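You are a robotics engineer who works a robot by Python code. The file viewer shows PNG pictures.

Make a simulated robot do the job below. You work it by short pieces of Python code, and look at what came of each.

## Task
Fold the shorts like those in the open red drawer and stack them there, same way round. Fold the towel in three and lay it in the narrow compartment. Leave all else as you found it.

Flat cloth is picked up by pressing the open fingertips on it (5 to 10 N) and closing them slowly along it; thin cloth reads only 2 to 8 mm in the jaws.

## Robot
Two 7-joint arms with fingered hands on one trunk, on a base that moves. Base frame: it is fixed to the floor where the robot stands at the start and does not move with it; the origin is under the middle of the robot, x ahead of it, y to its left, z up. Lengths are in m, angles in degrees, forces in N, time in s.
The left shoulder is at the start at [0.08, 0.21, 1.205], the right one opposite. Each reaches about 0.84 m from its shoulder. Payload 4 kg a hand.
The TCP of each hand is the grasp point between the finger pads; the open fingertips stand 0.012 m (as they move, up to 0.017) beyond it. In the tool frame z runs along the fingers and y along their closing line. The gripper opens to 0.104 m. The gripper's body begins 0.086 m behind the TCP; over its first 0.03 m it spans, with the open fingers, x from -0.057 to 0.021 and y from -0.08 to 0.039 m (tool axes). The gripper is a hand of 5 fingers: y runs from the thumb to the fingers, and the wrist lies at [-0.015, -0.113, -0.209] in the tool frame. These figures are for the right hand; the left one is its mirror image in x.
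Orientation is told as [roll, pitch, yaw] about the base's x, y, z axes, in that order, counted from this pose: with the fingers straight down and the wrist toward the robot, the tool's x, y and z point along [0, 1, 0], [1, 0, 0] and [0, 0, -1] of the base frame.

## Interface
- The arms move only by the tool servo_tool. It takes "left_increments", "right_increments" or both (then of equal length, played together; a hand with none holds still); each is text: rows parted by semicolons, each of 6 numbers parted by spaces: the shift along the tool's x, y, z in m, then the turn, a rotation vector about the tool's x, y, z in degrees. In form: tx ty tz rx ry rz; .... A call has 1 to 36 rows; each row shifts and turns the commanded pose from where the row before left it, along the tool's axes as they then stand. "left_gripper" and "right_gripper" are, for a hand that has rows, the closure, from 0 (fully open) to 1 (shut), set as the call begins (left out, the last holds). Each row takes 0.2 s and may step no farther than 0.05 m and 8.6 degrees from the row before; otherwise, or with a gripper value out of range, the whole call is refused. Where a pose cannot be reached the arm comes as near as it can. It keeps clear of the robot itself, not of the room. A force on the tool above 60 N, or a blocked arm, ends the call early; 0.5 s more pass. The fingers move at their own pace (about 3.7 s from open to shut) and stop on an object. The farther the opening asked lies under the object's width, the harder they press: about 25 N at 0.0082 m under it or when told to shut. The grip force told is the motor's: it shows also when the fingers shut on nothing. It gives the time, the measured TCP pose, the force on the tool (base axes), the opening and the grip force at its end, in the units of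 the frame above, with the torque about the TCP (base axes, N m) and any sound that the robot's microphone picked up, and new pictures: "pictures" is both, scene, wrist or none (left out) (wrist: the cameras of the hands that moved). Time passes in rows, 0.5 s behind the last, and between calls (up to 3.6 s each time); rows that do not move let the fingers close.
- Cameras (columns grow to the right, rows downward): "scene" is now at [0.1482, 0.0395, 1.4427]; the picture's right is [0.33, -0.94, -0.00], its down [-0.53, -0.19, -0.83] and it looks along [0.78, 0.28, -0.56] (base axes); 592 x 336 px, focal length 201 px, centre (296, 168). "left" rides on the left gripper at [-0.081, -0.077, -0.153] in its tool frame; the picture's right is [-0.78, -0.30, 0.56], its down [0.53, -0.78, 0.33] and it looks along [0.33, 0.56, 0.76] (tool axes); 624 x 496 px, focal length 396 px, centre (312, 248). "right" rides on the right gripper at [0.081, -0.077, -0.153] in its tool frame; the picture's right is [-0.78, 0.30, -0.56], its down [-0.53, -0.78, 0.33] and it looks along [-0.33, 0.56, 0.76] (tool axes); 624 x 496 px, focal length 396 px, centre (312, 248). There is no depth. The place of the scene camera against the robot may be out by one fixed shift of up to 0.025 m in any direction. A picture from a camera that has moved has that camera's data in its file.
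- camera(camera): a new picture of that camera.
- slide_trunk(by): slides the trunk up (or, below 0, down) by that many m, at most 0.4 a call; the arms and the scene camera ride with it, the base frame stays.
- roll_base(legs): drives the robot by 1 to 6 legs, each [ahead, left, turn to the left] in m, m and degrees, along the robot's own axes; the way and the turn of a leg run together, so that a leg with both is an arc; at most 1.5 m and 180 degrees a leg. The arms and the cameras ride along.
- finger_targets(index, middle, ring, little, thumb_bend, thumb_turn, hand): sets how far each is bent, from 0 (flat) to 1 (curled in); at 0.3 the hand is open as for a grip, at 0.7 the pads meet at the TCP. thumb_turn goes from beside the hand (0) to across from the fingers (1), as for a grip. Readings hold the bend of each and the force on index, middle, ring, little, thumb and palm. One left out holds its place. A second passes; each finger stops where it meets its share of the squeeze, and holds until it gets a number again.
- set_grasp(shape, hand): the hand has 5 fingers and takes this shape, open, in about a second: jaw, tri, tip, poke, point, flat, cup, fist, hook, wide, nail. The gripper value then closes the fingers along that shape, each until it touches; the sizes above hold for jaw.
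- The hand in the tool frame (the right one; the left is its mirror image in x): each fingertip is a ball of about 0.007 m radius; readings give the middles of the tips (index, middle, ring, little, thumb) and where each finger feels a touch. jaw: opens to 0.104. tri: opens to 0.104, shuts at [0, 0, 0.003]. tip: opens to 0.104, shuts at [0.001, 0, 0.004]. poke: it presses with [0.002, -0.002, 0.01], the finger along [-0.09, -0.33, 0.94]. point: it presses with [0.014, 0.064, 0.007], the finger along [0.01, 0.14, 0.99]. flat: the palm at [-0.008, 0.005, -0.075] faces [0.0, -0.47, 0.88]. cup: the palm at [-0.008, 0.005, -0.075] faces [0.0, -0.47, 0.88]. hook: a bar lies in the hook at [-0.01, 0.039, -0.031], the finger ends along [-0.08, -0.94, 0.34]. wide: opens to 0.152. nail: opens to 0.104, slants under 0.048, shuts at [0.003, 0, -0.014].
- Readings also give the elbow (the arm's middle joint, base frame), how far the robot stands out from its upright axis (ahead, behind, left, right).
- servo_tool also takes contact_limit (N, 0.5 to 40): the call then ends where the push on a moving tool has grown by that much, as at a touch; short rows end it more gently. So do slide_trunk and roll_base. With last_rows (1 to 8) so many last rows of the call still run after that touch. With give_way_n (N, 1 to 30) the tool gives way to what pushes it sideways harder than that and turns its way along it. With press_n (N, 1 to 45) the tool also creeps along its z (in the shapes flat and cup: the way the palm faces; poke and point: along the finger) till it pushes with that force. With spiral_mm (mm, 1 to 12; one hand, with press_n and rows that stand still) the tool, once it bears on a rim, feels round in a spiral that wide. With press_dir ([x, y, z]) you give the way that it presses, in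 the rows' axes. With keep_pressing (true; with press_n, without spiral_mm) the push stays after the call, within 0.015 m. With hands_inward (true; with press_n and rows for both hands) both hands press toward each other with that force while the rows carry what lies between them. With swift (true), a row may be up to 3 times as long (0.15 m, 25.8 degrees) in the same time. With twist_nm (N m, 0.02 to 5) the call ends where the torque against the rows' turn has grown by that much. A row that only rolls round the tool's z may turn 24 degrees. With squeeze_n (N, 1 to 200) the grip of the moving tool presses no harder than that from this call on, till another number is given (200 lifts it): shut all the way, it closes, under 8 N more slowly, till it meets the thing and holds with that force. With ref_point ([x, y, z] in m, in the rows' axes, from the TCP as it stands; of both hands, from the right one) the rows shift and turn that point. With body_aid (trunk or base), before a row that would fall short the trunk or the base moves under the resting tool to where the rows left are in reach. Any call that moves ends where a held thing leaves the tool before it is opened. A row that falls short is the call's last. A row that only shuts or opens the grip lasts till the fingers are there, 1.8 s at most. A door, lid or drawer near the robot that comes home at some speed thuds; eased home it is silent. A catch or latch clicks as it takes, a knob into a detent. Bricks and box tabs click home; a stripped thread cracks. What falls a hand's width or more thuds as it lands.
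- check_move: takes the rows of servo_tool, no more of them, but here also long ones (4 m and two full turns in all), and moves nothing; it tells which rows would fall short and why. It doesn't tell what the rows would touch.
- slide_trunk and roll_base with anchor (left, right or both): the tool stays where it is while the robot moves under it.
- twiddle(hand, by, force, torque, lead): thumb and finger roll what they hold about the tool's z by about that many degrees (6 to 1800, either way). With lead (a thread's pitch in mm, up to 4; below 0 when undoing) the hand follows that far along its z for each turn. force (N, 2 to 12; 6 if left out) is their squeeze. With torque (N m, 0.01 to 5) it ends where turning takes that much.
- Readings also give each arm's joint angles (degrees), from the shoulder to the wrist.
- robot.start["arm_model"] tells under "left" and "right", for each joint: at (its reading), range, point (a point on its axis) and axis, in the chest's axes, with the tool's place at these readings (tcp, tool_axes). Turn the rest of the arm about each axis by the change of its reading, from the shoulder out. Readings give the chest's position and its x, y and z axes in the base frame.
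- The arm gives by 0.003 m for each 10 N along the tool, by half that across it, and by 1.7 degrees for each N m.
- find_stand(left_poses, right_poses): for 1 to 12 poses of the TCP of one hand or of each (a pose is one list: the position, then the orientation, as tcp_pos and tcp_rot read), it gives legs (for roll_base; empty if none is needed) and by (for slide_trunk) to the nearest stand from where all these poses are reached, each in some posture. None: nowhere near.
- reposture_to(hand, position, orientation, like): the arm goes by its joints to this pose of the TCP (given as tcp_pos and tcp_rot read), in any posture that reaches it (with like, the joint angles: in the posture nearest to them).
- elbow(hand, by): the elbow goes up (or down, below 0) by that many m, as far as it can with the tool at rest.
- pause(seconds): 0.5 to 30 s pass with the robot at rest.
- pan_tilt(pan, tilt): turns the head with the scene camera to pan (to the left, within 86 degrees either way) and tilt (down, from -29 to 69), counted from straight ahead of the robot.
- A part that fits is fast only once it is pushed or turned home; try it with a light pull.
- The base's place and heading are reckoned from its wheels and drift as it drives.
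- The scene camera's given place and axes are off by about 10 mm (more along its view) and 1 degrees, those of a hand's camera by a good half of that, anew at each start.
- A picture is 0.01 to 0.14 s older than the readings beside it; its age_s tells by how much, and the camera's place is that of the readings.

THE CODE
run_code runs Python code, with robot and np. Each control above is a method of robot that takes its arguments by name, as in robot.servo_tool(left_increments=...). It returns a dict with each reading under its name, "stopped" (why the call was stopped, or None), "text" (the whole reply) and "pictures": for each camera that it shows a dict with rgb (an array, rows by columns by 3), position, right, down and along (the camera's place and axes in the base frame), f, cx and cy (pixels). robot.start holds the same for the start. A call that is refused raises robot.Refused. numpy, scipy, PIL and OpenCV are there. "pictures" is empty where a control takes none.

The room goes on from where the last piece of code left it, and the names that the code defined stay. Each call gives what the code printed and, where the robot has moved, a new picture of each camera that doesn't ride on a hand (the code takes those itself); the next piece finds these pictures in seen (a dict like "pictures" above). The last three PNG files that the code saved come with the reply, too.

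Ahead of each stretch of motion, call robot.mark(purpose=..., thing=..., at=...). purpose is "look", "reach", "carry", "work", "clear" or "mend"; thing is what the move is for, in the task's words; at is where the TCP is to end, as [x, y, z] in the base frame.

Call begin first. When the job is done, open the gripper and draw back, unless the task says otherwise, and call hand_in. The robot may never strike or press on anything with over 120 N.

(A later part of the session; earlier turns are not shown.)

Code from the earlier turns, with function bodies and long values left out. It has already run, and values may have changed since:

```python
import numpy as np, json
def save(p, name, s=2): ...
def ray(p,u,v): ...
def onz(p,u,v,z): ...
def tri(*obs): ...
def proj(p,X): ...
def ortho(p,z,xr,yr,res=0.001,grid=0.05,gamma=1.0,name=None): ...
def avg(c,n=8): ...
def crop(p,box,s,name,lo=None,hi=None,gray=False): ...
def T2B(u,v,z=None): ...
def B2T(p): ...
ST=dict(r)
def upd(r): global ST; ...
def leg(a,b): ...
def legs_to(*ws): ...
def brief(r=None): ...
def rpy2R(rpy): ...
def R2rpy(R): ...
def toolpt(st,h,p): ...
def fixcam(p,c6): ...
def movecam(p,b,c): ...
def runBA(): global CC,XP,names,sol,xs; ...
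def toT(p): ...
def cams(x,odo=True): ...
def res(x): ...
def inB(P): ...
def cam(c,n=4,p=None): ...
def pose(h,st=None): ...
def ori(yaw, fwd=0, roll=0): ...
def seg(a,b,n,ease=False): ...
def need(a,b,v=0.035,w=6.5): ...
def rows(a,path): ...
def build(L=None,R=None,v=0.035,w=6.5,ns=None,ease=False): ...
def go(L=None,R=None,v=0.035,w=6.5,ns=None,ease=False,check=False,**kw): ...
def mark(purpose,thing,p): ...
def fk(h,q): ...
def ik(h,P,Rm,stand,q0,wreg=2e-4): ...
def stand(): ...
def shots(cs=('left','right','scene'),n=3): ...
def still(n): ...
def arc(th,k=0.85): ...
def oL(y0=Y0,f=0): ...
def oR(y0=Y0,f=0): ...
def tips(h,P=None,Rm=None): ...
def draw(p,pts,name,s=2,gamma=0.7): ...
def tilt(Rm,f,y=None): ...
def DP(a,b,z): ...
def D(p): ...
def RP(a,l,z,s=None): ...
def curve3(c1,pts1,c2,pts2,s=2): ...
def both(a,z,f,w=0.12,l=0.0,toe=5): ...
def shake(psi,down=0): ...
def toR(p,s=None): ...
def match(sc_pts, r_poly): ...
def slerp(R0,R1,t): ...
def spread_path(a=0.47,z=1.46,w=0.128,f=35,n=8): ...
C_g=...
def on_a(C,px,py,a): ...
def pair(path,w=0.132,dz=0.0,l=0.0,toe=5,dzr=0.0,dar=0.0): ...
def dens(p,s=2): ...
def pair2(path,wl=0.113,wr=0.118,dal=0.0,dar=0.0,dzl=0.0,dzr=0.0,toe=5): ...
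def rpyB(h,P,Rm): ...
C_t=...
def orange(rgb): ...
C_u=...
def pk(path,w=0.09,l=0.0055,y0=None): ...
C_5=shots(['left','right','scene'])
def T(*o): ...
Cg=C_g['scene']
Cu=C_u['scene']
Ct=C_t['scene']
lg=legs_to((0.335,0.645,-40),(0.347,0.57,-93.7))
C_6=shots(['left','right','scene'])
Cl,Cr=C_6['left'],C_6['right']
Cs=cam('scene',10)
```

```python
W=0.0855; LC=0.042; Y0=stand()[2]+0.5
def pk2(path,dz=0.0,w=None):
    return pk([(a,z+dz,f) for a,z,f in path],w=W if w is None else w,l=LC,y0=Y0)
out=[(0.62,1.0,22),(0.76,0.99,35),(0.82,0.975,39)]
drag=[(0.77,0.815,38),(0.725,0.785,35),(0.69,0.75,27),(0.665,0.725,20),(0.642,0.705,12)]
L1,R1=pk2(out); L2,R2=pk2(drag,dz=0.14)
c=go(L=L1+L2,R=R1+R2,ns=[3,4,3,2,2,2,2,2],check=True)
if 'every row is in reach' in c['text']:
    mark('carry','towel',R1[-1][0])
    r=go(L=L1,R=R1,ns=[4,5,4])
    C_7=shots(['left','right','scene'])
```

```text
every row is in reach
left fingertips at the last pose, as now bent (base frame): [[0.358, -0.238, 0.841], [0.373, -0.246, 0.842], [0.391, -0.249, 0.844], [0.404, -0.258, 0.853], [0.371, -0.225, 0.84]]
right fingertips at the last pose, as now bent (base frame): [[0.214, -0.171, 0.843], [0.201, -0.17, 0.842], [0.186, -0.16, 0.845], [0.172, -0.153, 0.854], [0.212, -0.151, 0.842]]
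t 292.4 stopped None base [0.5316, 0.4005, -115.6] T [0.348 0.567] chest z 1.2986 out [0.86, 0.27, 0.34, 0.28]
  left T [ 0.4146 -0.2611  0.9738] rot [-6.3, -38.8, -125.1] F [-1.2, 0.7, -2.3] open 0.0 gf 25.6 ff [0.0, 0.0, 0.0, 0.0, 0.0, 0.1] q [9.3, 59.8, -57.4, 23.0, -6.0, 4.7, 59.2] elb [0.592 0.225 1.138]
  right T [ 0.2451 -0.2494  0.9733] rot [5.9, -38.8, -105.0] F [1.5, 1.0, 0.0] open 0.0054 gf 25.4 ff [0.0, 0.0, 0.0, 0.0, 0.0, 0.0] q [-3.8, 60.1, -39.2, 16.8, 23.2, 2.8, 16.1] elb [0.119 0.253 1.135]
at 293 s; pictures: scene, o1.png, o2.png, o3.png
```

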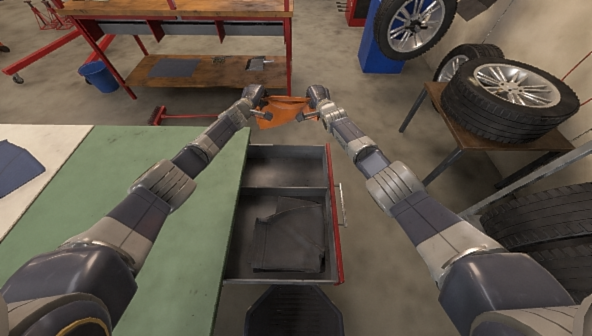

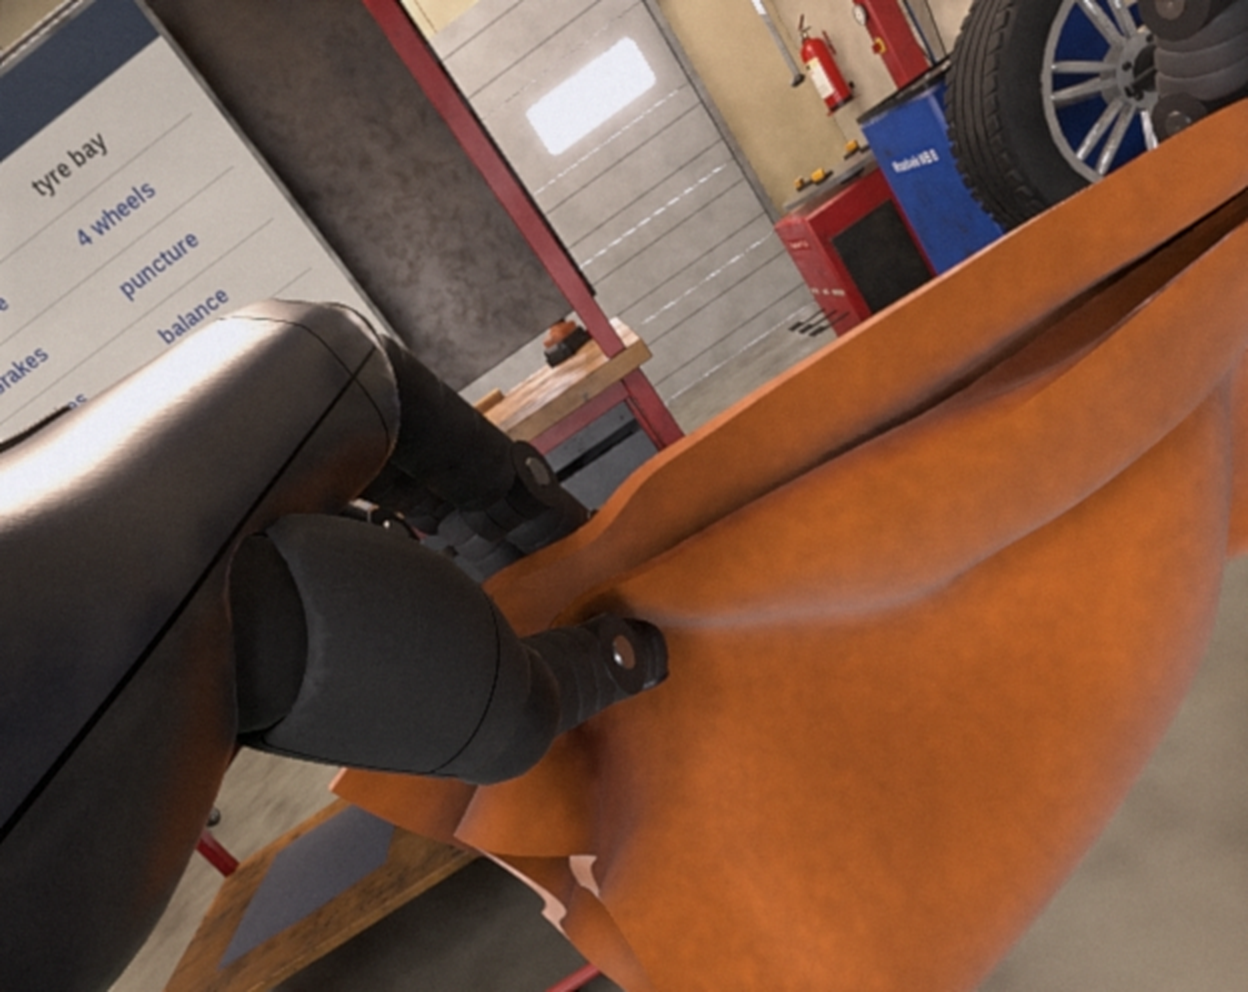

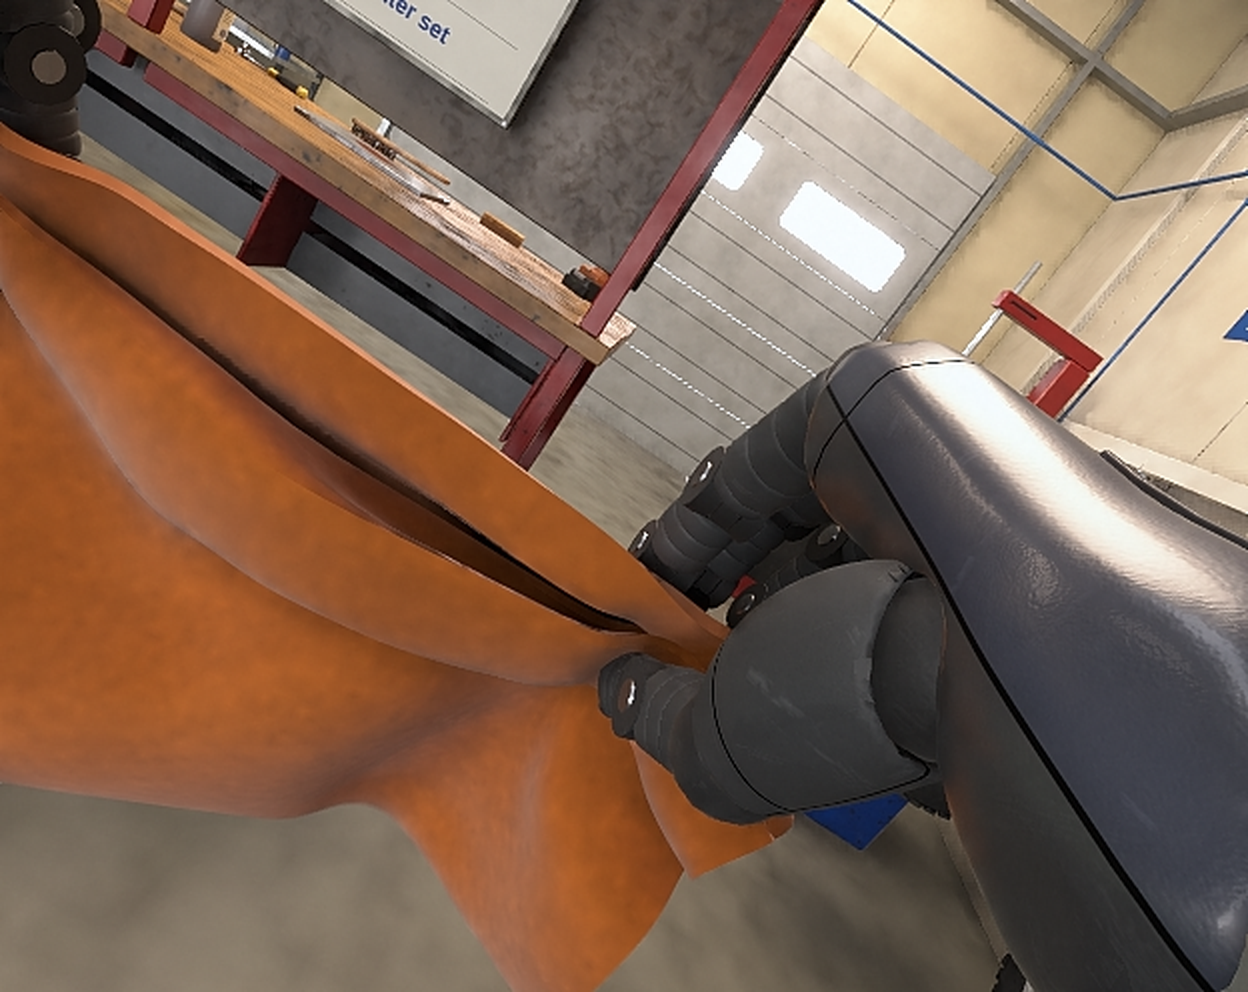

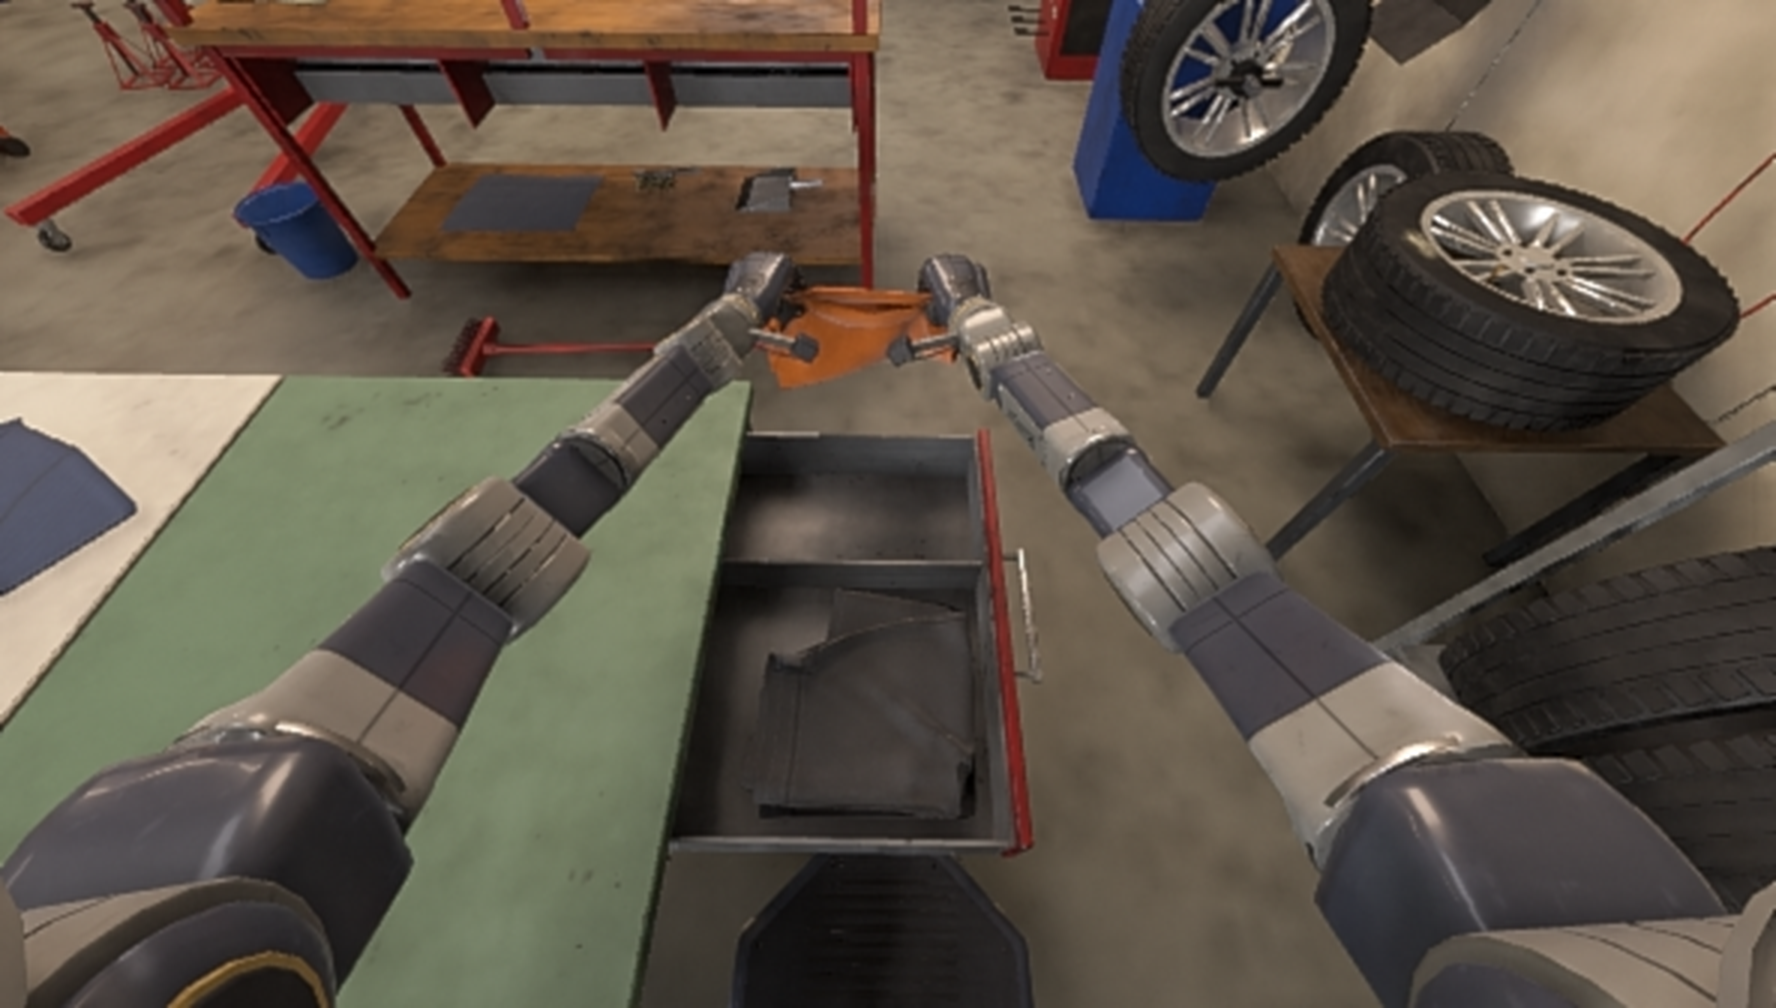

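```python
Cs=cam('scene',10); Cl=cam('left',2); Cr=cam('right',2)
crop(Cs,(235,80,345,200),9,'o1.png',lo=0,hi=200)
PL_=pose('left')[0]; PR_=pose('right')[0]
for z in (0.85,0.86,0.87,0.88,0.89):
    p=onz(Cs,780/3,388/3,z); q=onz(Cs,950/3,363/3,z)
    print(z,toR(p),round(np.linalg.norm(p-PL_),3),toR(q),round(np.linalg.norm(q-PR_),3))
print('far foot',[toR(onz(Cs,x/3,y/3,0.645)) for x,y in [(760,472),(960,475)]],'far top',[toR(onz(Cs,x/3,y/3,0.755)) for x,y in [(760,433),(970,437)]])
print('div foot',[toR(onz(Cs,x/3,y/3,0.645)) for x,y in [(760,586),(900,589)]])
```

```text
0.85 [0.783 0.164 0.85 ] 0.135 [ 0.841 -0.093  0.85 ] 0.134
0.86 [0.773 0.161 0.86 ] 0.129 [ 0.83  -0.091  0.86 ] 0.123
0.87 [0.763 0.159 0.87 ] 0.124 [ 0.82 -0.09  0.87] 0.113
0.88 [0.753 0.156 0.88 ] 0.12 [ 0.809 -0.088  0.88 ] 0.104
0.89 [0.743 0.154 0.89 ] 0.118 [ 0.798 -0.087  0.89 ] 0.097
far foot [array([0.779, 0.228, 0.645]), array([ 0.779, -0.126,  0.645])] far top [array([0.775, 0.209, 0.755]), array([ 0.773, -0.131,  0.755])]
div foot [array([0.556, 0.199, 0.645]), array([ 0.555, -0.02 ,  0.645])]
at 294 s; pictures: o1.png
```

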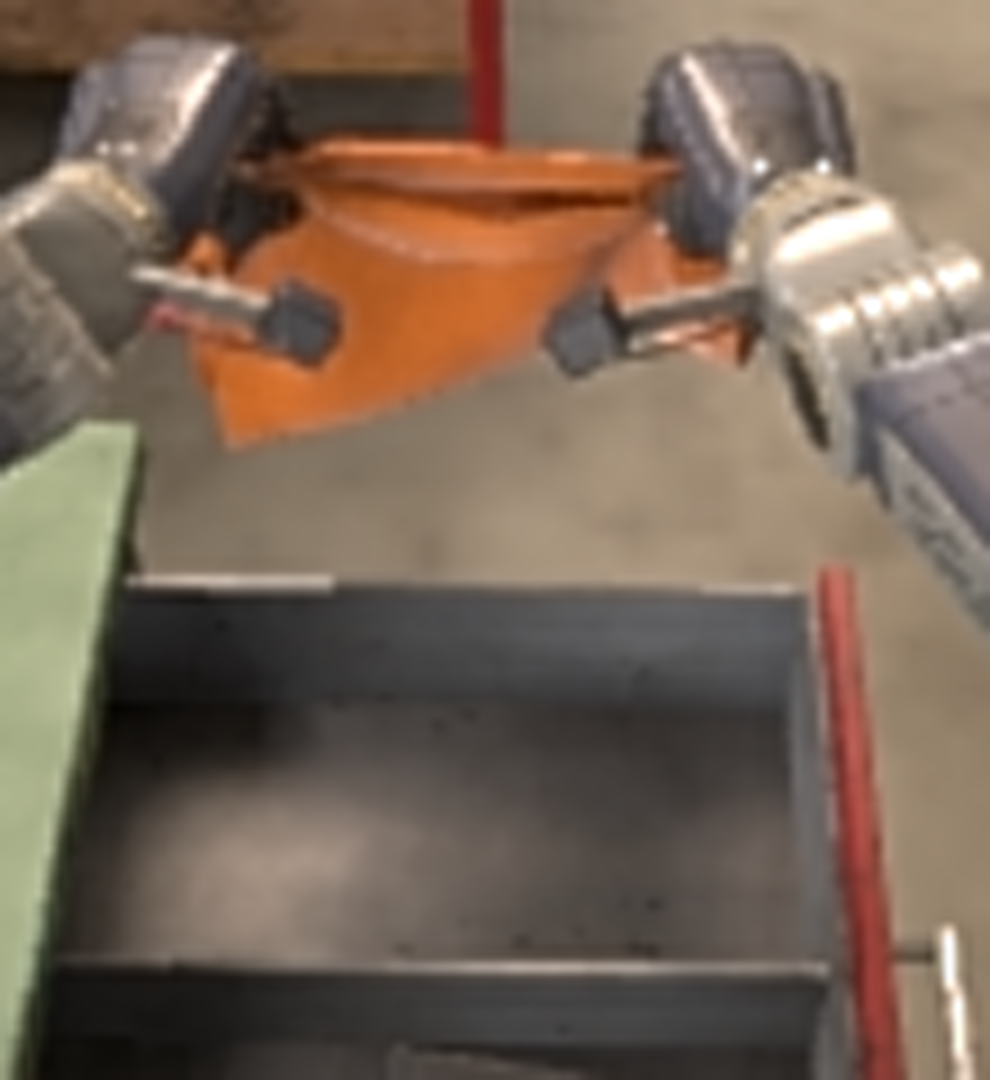

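```python
mark('carry','towel',RP(0.73,LC-W,0.785))
r=upd(robot.roll_base(legs=[[0.03,0,0]])); brief()
r=upd(robot.slide_trunk(by=-0.14,)); brief()
C_8=shots(['left','right','scene'])
crop(C_8['scene'],(225,80,355,210),8,'o3.png',lo=0,hi=200)
```

```text
t 295.8 stopped None base [0.5209, 0.3803, -115.4] T [0.345 0.545] chest z 1.2986 out [0.86, 0.27, 0.34, 0.28]
  left T [ 0.4131 -0.292   0.9734] rot [-6.3, -38.8, -124.9] F [-1.0, 1.6, -2.4] open 0.0 gf 25.3 ff [0.0, 0.0, 0.1, 0.0, 0.1, 0.0] q [9.3, 59.7, -57.1, 23.1, -6.0, 4.5, 59.0] elb [0.59  0.195 1.138]
  right T [ 0.2431 -0.2805  0.9728] rot [5.8, -38.8, -105.0] F [1.3, -1.3, 0.1] open 0.0054 gf 25.4 ff [0.0, 0.1, 0.0, 0.1, 0.1, 0.1] q [-3.9, 60.1, -39.0, 16.6, 23.2, 2.9, 16.0] elb [0.118 0.223 1.136]
t 298.1 stopped None base [0.521, 0.3805, -115.4] T [0.345 0.545] chest z 1.1595 out [0.86, 0.27, 0.34, 0.28]
  left T [ 0.4129 -0.2904  0.8356] rot [-6.3, -38.9, -124.9] F [-1.2, -0.3, -2.0] open 0.0 gf 25.2 ff [0.1, 0.0, 0.0, 0.1, 0.0, 0.1] q [8.9, 59.7, -56.2, 22.6, -7.9, 4.7, 60.2] elb [0.587 0.195 0.999]
  right T [ 0.2435 -0.2785  0.8348] rot [5.9, -38.9, -105.1] F [1.0, -0.6, 0.5] open 0.0054 gf 25.0 ff [0.0, 0.0, 0.0, 0.1, 0.0, 0.0] q [-4.0, 60.4, -39.9, 16.1, 25.7, 3.1, 14.5] elb [0.118 0.223 0.998]
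at 298 s; pictures: scene, o1.png, o2.png, o3.png
```

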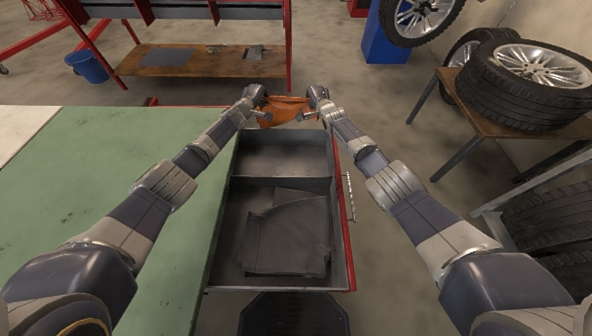

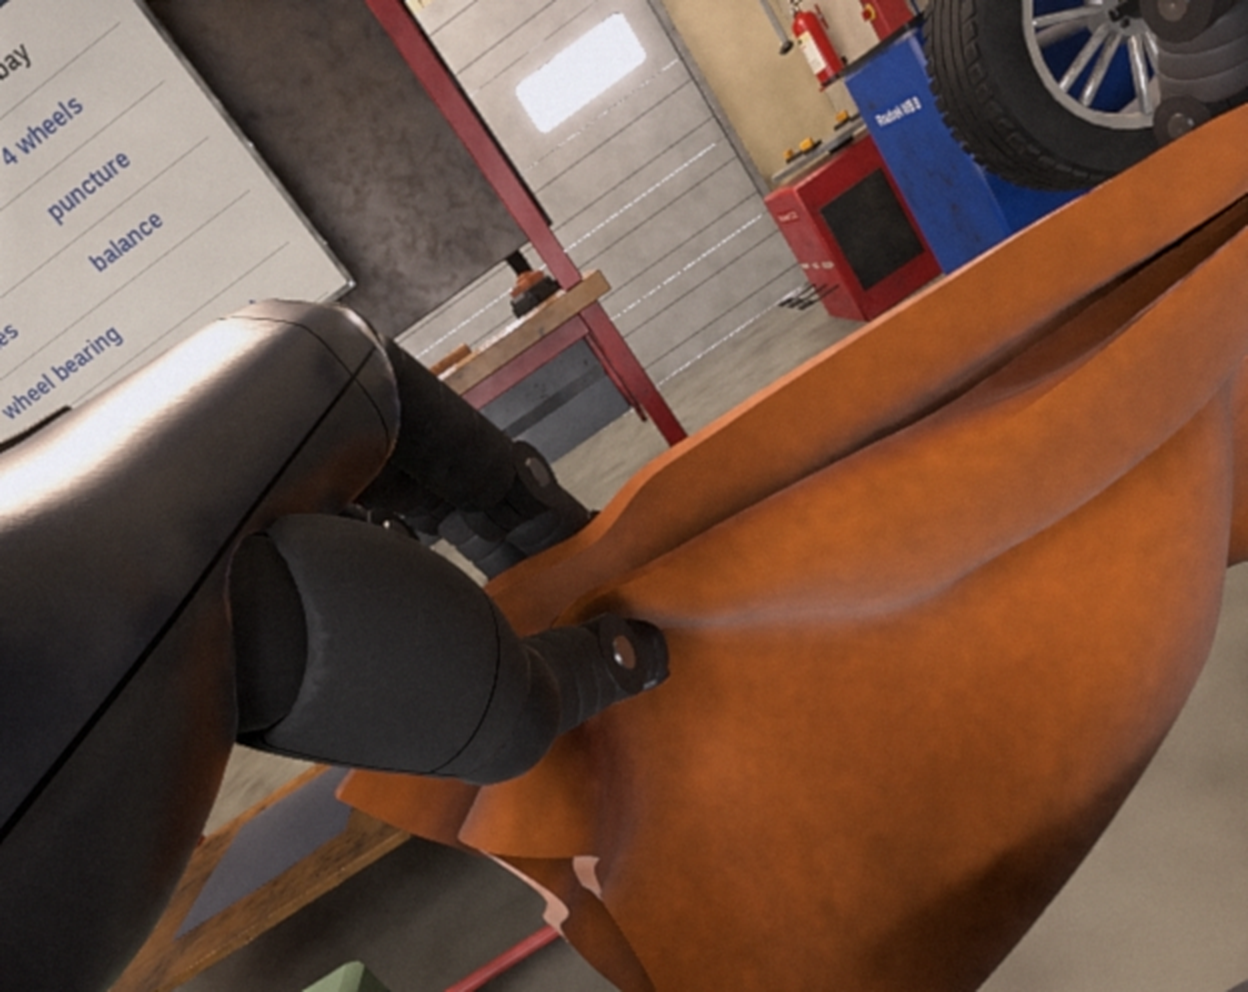

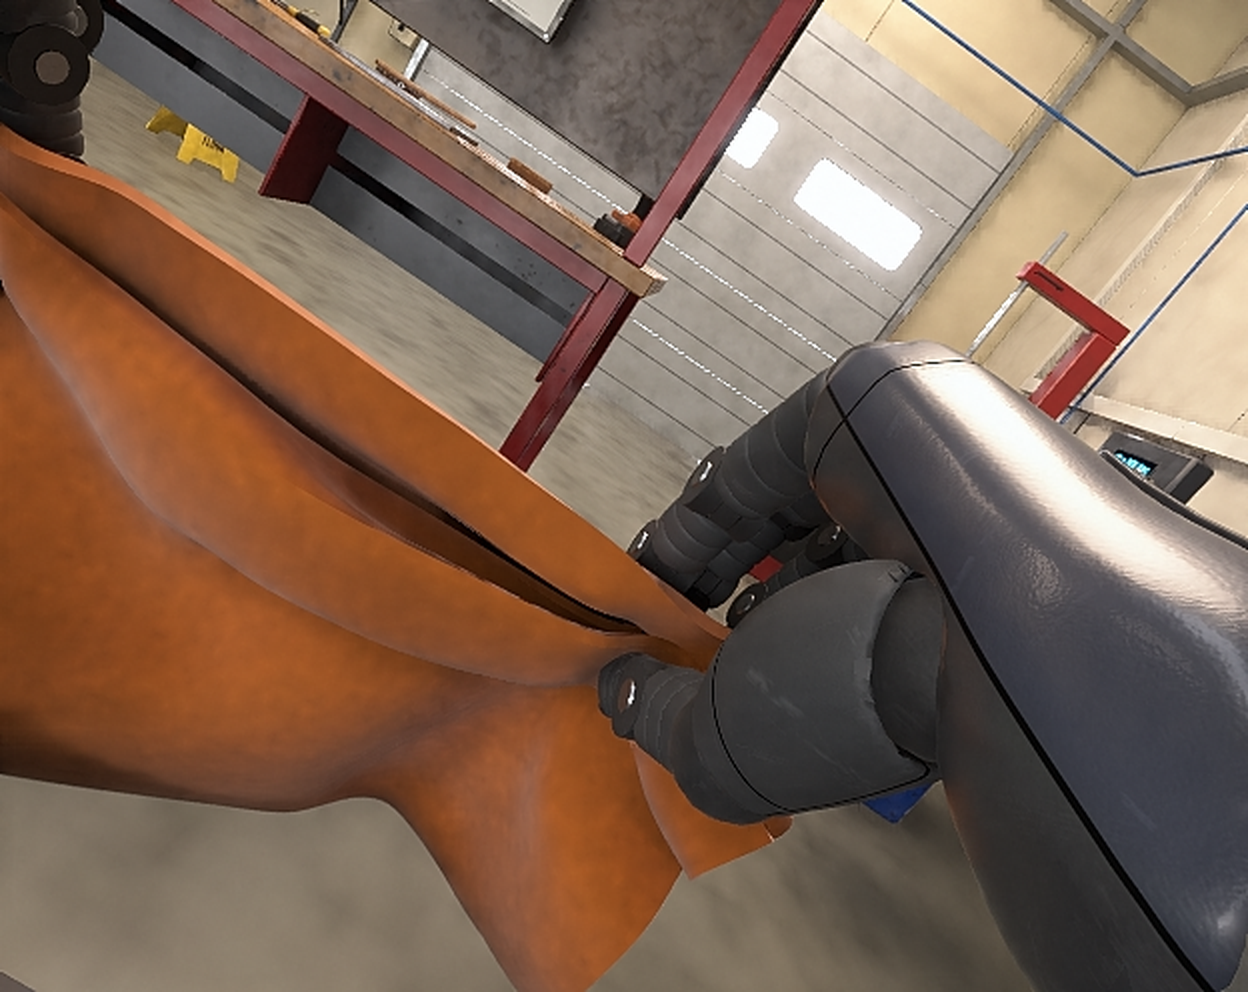

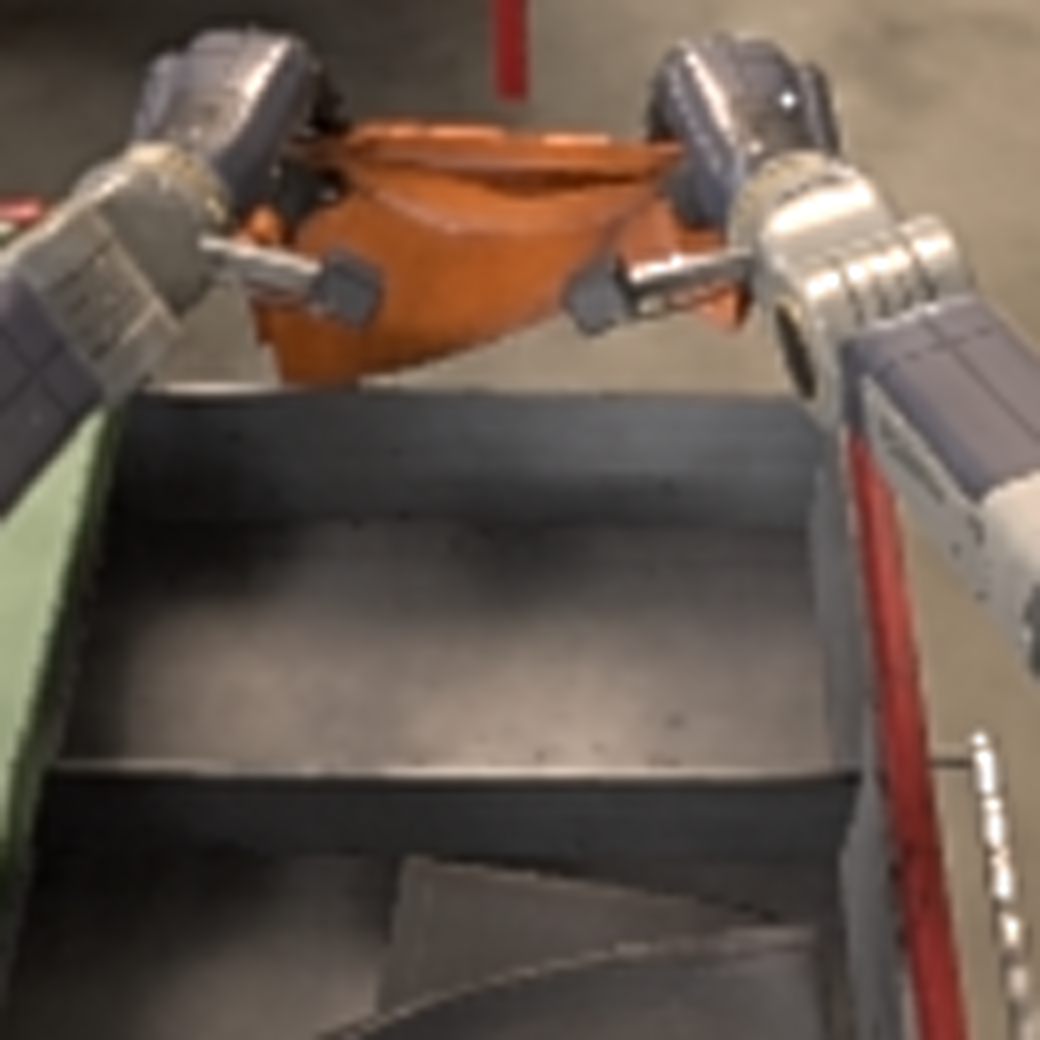

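```python
Cs=cam('scene',10)
def sub_edge(C,x0,x1,y0,y1):
    g=C['rgb'][y0:y1,x0:x1].astype(float).mean(2).mean(1); return np.round(g)
print(sub_edge(Cs,290,310,124,150))
print(sub_edge(Cs,270,300,172,182))
for z in (0.75,0.755): print('far top',z,toR(onz(Cs,300,129.3,z)))
for z in (0.64,0.645,0.65): print('far foot',z,toR(onz(Cs,300,145.3,z)),'div foot',toR(onz(Cs,265,186.5,z)))
for z in (0.71,0.715,0.72): print('div top',z,toR(onz(Cs,287,176.4,z)))
print('table edge',[toR(onz(Cs,225+x/8,80+y/8,0.80)) for x,y in [(100,420),(5,830)]])
print('red inner',[toR(onz(Cs,225+x/8,80+y/8,0.762)) for x,y in [(850,470),(895,850)]])
print(toR(pose('left')[0]),toR(pose('right')[0]),stand(),ST['chest position'],ST['robot x, y, heading'])
```

```text
[111. 110. 110. 112. 105.  79.  76.  77.  77.  76.  76.  74.  72.  71.
  69.  59.  52.  46.  44.  41.  38.  36.  41.  43.  45.  46.]
[113. 113. 113. 119. 138.  62.  32.  38.  37.  37.]
far top 0.75 [ 0.754 -0.016  0.75 ]
far top 0.755 [ 0.749 -0.016  0.755]
far foot 0.64 [ 0.759 -0.019  0.64 ] div foot [0.538 0.124 0.64 ]
far foot 0.645 [ 0.755 -0.019  0.645] div foot [0.535 0.124 0.645]
far foot 0.65 [ 0.751 -0.018  0.65 ] div foot [0.532 0.123 0.65 ]
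div top 0.71 [0.544 0.033 0.71 ]
div top 0.715 [0.541 0.033 0.715]
div top 0.72 [0.538 0.032 0.72 ]
table edge [array([0.683, 0.224, 0.8  ]), array([0.459, 0.223, 0.8  ])]
red inner [array([ 0.691, -0.141,  0.762]), array([ 0.475, -0.141,  0.762])]
[0.829 0.124 0.836] [ 0.829 -0.046  0.835] (np.float64(0.34529383615003967), np.float64(0.5449710237405192), np.float64(-93.9), 1.1595) [0.5182, 0.3721, 1.1595] [0.521, 0.3805, -115.4]
at 301 s; pictures: none, as the robot has not moved
```

```python
LC=0.041; Y0=stand()[2]+0.2
L2,R2=pk2([(0.80,0.822,39),(0.755,0.808,38),(0.71,0.785,35)])
ns=[2,3,3]
c=go(L=L2,R=R2,ns=ns,check=True)
if 'every row is in reach' in c['text']:
    mark('carry','towel',R2[-1][0])
    r=go(L=L2,R=R2,ns=ns)
    C_9=shots(['left','right','scene'])
    crop(C_9['scene'],(215,95,365,215),8,'o3.png',lo=0,hi=200)
```

```text
every row is in reach
left fingertips at the last pose, as now bent (base frame): [[0.32, -0.319, 0.785], [0.335, -0.328, 0.784], [0.354, -0.33, 0.784], [0.369, -0.337, 0.792], [0.331, -0.308, 0.778]]
right fingertips at the last pose, as now bent (base frame): [[0.176, -0.252, 0.789], [0.163, -0.252, 0.788], [0.148, -0.24, 0.788], [0.135, -0.23, 0.795], [0.174, -0.235, 0.78]]
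t 302.9 stopped None base [0.521, 0.3805, -115.4] T [0.345 0.545] chest z 1.1595 out [0.74, 0.27, 0.4, 0.28]
  left T [ 0.4229 -0.1705  0.7843] rot [-6.1, -35.0, -125.2] F [-1.4, 0.0, -1.3] open 0.0 gf 24.9 ff [0.0, 0.0, 0.0, 0.1, 0.0, 0.1] q [32.3, 40.3, -68.7, 60.4, -7.9, -11.1, 52.8] elb [0.656 0.289 0.926]
  right T [ 0.2527 -0.1589  0.7848] rot [6.0, -35.1, -105.0] F [1.0, -0.5, 1.4] open 0.0054 gf 24.8 ff [0.0, 0.0, 0.0, 0.0, 0.1, 0.0] q [-7.2, 29.5, -9.0, 57.2, 7.3, -13.9, 2.1] elb [0.135 0.345 0.889]
at 303 s; pictures: scene, o1.png, o2.png, o3.png
```

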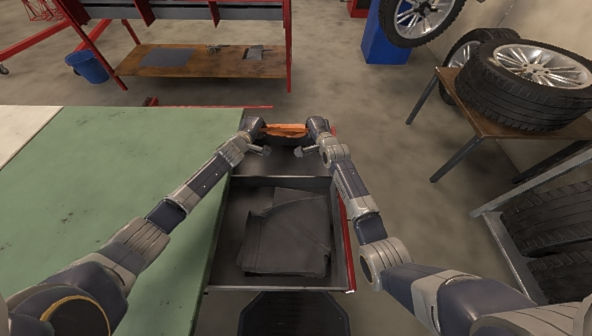

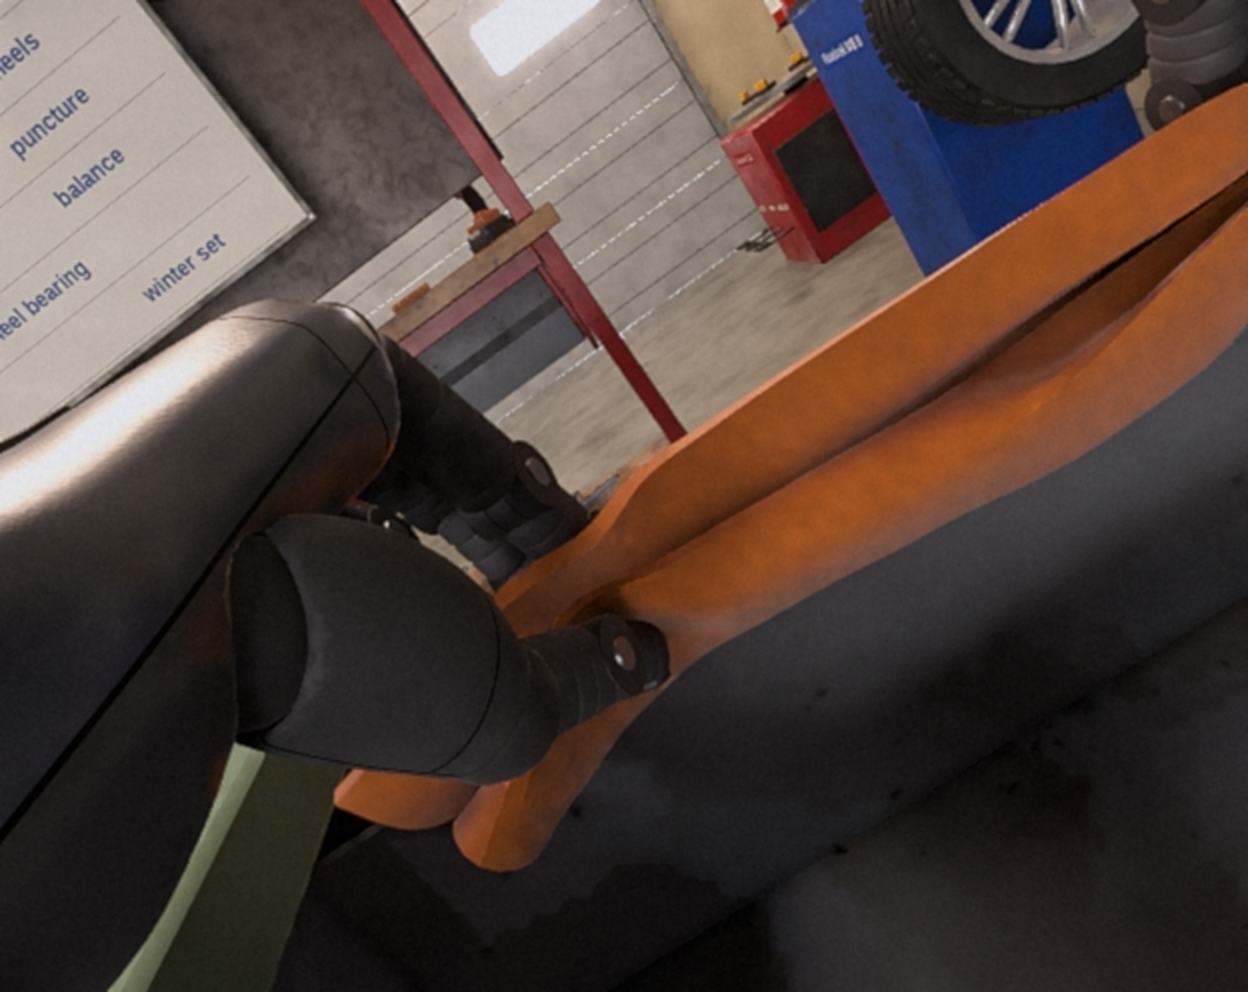

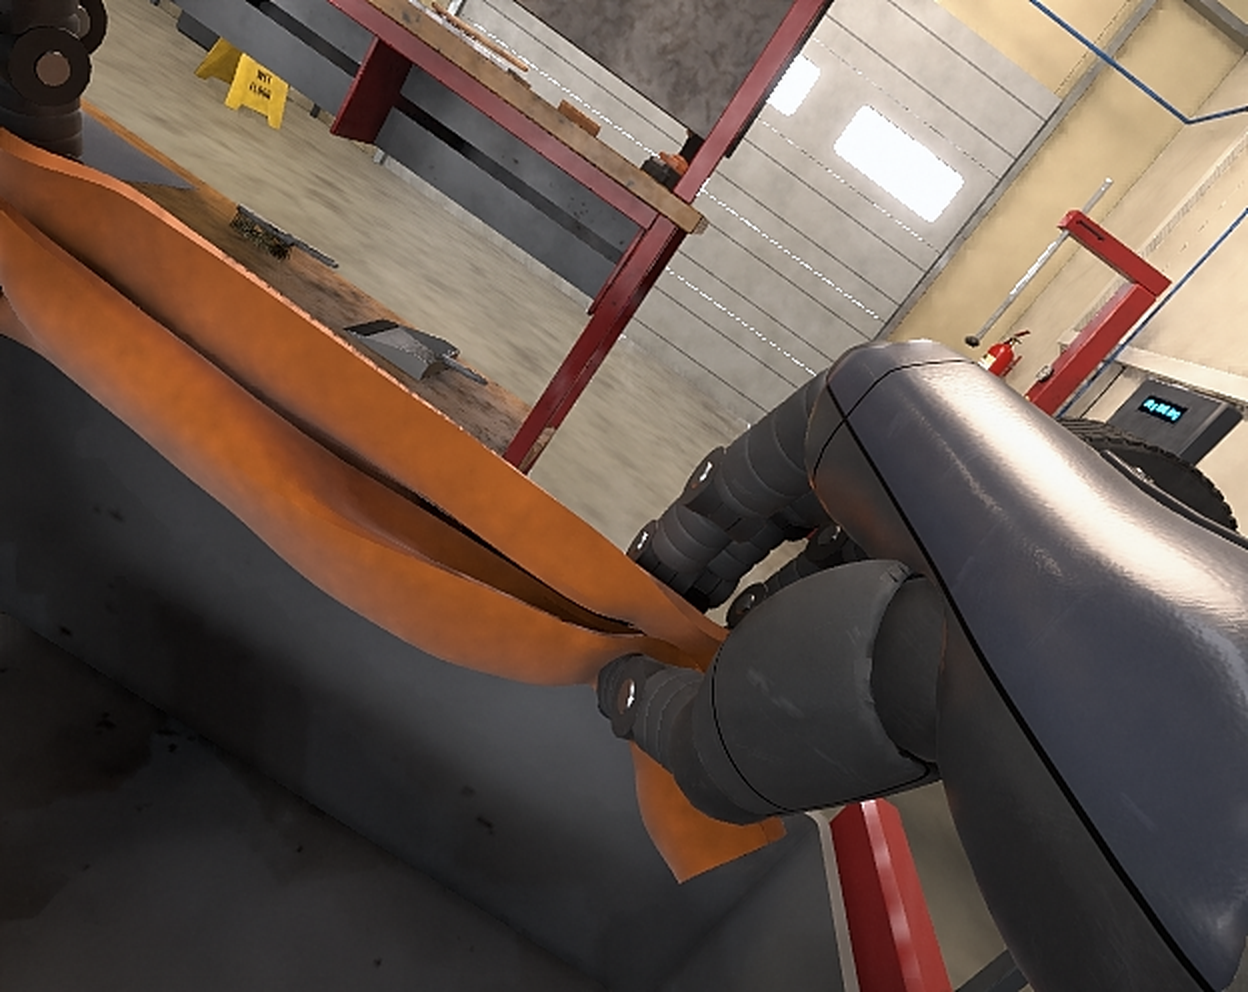

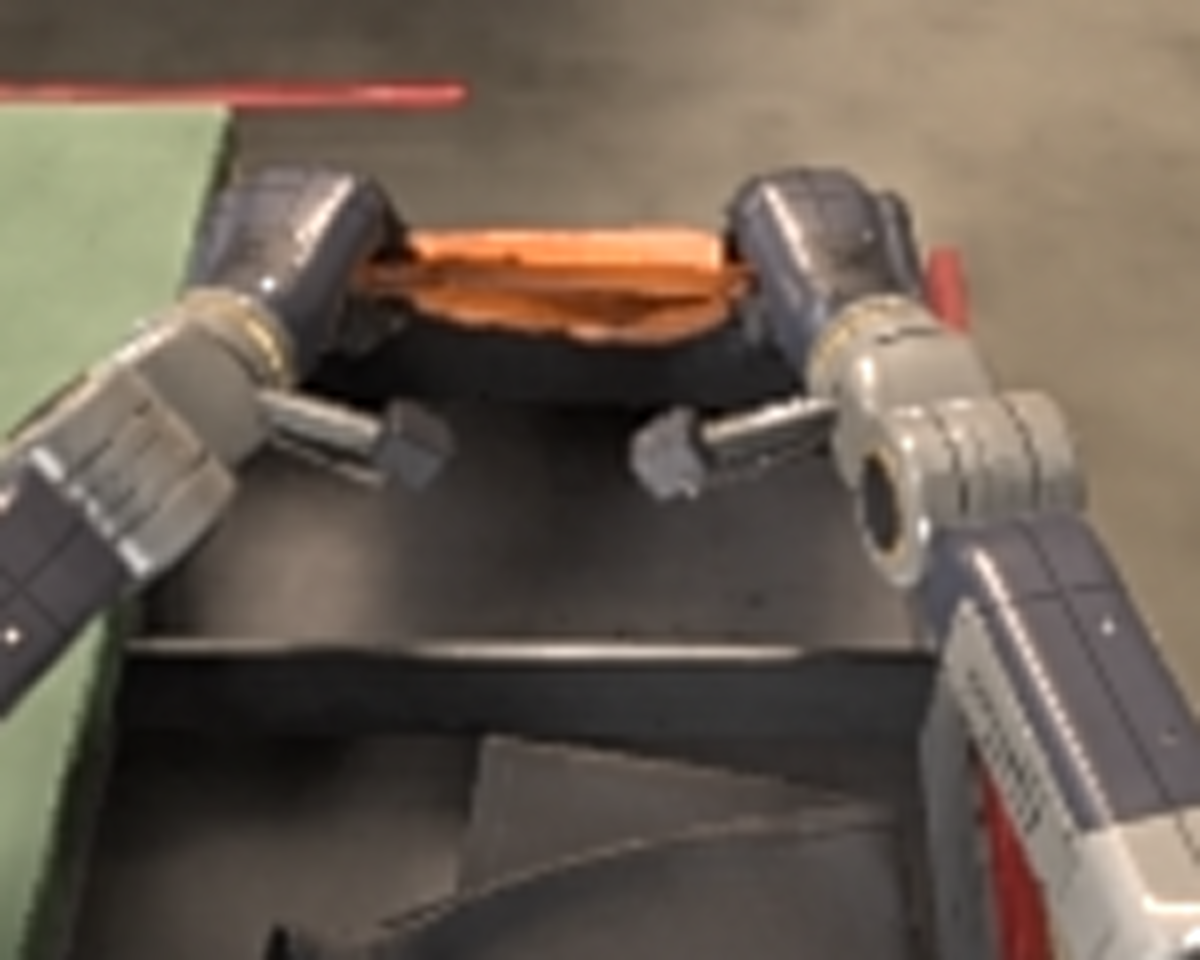

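```python
Cl,Cr=C_9['left'],C_9['right']
print('table top edge',[toR(onz(Cl,x/2,y/2,0.80)) for x,y in [(265,752),(133,990)]])
print('red inner',[toR(onz(Cr,x/2,y/2,0.762)) for x,y in [(832,822),(858,990)]],'grey inner',[toR(onz(Cr,x/2,y/2,0.755)) for x,y in [(820,825),(843,990)]])
print('far foot',[toR(onz(Cl,x/2,y/2,0.645)) for x,y in [(750,905),(1247,597)]],[toR(onz(Cr,x/2,y/2,0.645)) for x,y in [(0,612),(400,860),(600,985)]])
print('spot',T((Cl,838/2,849/2),(Cr,0.0,0.0))[1] if False else '')
print(toR(pose('left')[0]),toR(pose('right')[0]))
L3,R3=pk2([(0.675,0.752,27),(0.65,0.725,20),(0.627,0.705,13)])
for (P,Rm) in L3: print('wrist L',toR(P+Rm@np.array([0.015,-0.113,-0.209])),'palm edge',toR(P+Rm@np.array([0.057,-0.03,-0.10])))
for (P,Rm) in R3: print('wrist R',toR(P+Rm@np.array([-0.015,-0.113,-0.209])),'palm edge',toR(P+Rm@np.array([-0.057,-0.03,-0.08])))
c=go(L=L3,R=R3,ns=[3,3,3],check=True)
```

```text
table top edge [array([0.727, 0.219, 0.8  ]), array([0.664, 0.225, 0.8  ])]
red inner [array([ 0.734, -0.125,  0.762]), array([ 0.681, -0.123,  0.762])] grey inner [array([ 0.741, -0.127,  0.755]), array([ 0.687, -0.126,  0.755])]
far foot [array([0.751, 0.158, 0.645]), array([ 0.75 , -0.032,  0.645])] [array([0.753, 0.118, 0.645]), array([ 0.754, -0.036,  0.645]), array([ 0.753, -0.12 ,  0.645])]
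spot 
[0.709 0.126 0.784] [ 0.709 -0.044  0.785]
wrist L [0.49  0.196 0.885] palm edge [0.618 0.204 0.822]
wrist L [0.482 0.193 0.88 ] palm edge [0.602 0.203 0.803]
wrist L [0.479 0.189 0.881] palm edge [0.589 0.201 0.789]
wrist R [ 0.49  -0.115  0.885] palm edge [ 0.627 -0.119  0.804]
wrist R [ 0.483 -0.112  0.88 ] palm edge [ 0.609 -0.118  0.784]
wrist R [ 0.479 -0.108  0.881] palm edge [ 0.593 -0.117  0.77 ]
every row is in reach
left fingertips at the last pose, as now bent (base frame): [[0.356, -0.246, 0.702], [0.371, -0.254, 0.702], [0.389, -0.257, 0.704], [0.402, -0.266, 0.713], [0.368, -0.233, 0.701]]
right fingertips at the last pose, as now bent (base frame): [[0.211, -0.179, 0.705], [0.198, -0.178, 0.703], [0.183, -0.167, 0.705], [0.17, -0.16, 0.714], [0.209, -0.159, 0.702]]
at 303 s; pictures: scene
```

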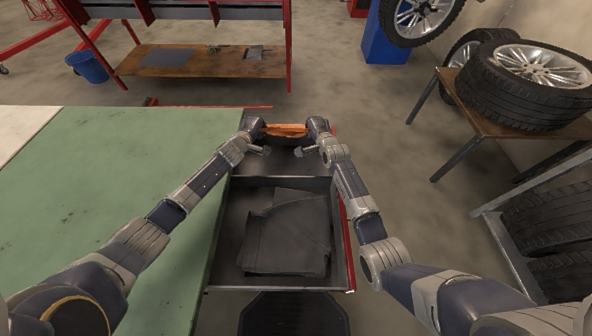

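```python
mark('carry','towel',R3[-1][0])
r=go(L=L3,R=R3,ns=[3,3,3],contact_limit=12)
C_10=shots(['left','right','scene'])
crop(C_10['scene'],(215,95,365,215),8,'o3.png',lo=0,hi=200)
```

```text
t 308.0 stopped None base [0.521, 0.3805, -115.4] T [0.345 0.545] chest z 1.1582 out [0.67, 0.27, 0.44, 0.28]
  left T [ 0.4292 -0.0891  0.7048] rot [-6.1, -13.2, -125.4] F [-1.8, 0.8, -1.5] open 0.0 gf 24.8 ff [0.0, 0.0, 0.1, 0.0, 0.1, 0.0] q [39.4, 47.8, -92.3, 66.7, 18.9, -27.3, 48.2] elb [0.695 0.276 0.957]
  right T [ 0.2591 -0.0767  0.7053] rot [6.0, -13.1, -105.4] F [2.9, -1.5, 0.5] open 0.0051 gf 25.0 ff [0.1, 0.0, 0.1, 0.0, 0.1, 0.0] q [-10.8, 24.0, -6.1, 63.4, 2.4, -36.7, 7.6] elb [0.141 0.371 0.876]
at 308 s; pictures: scene, o1.png, o2.png, o3.png
```

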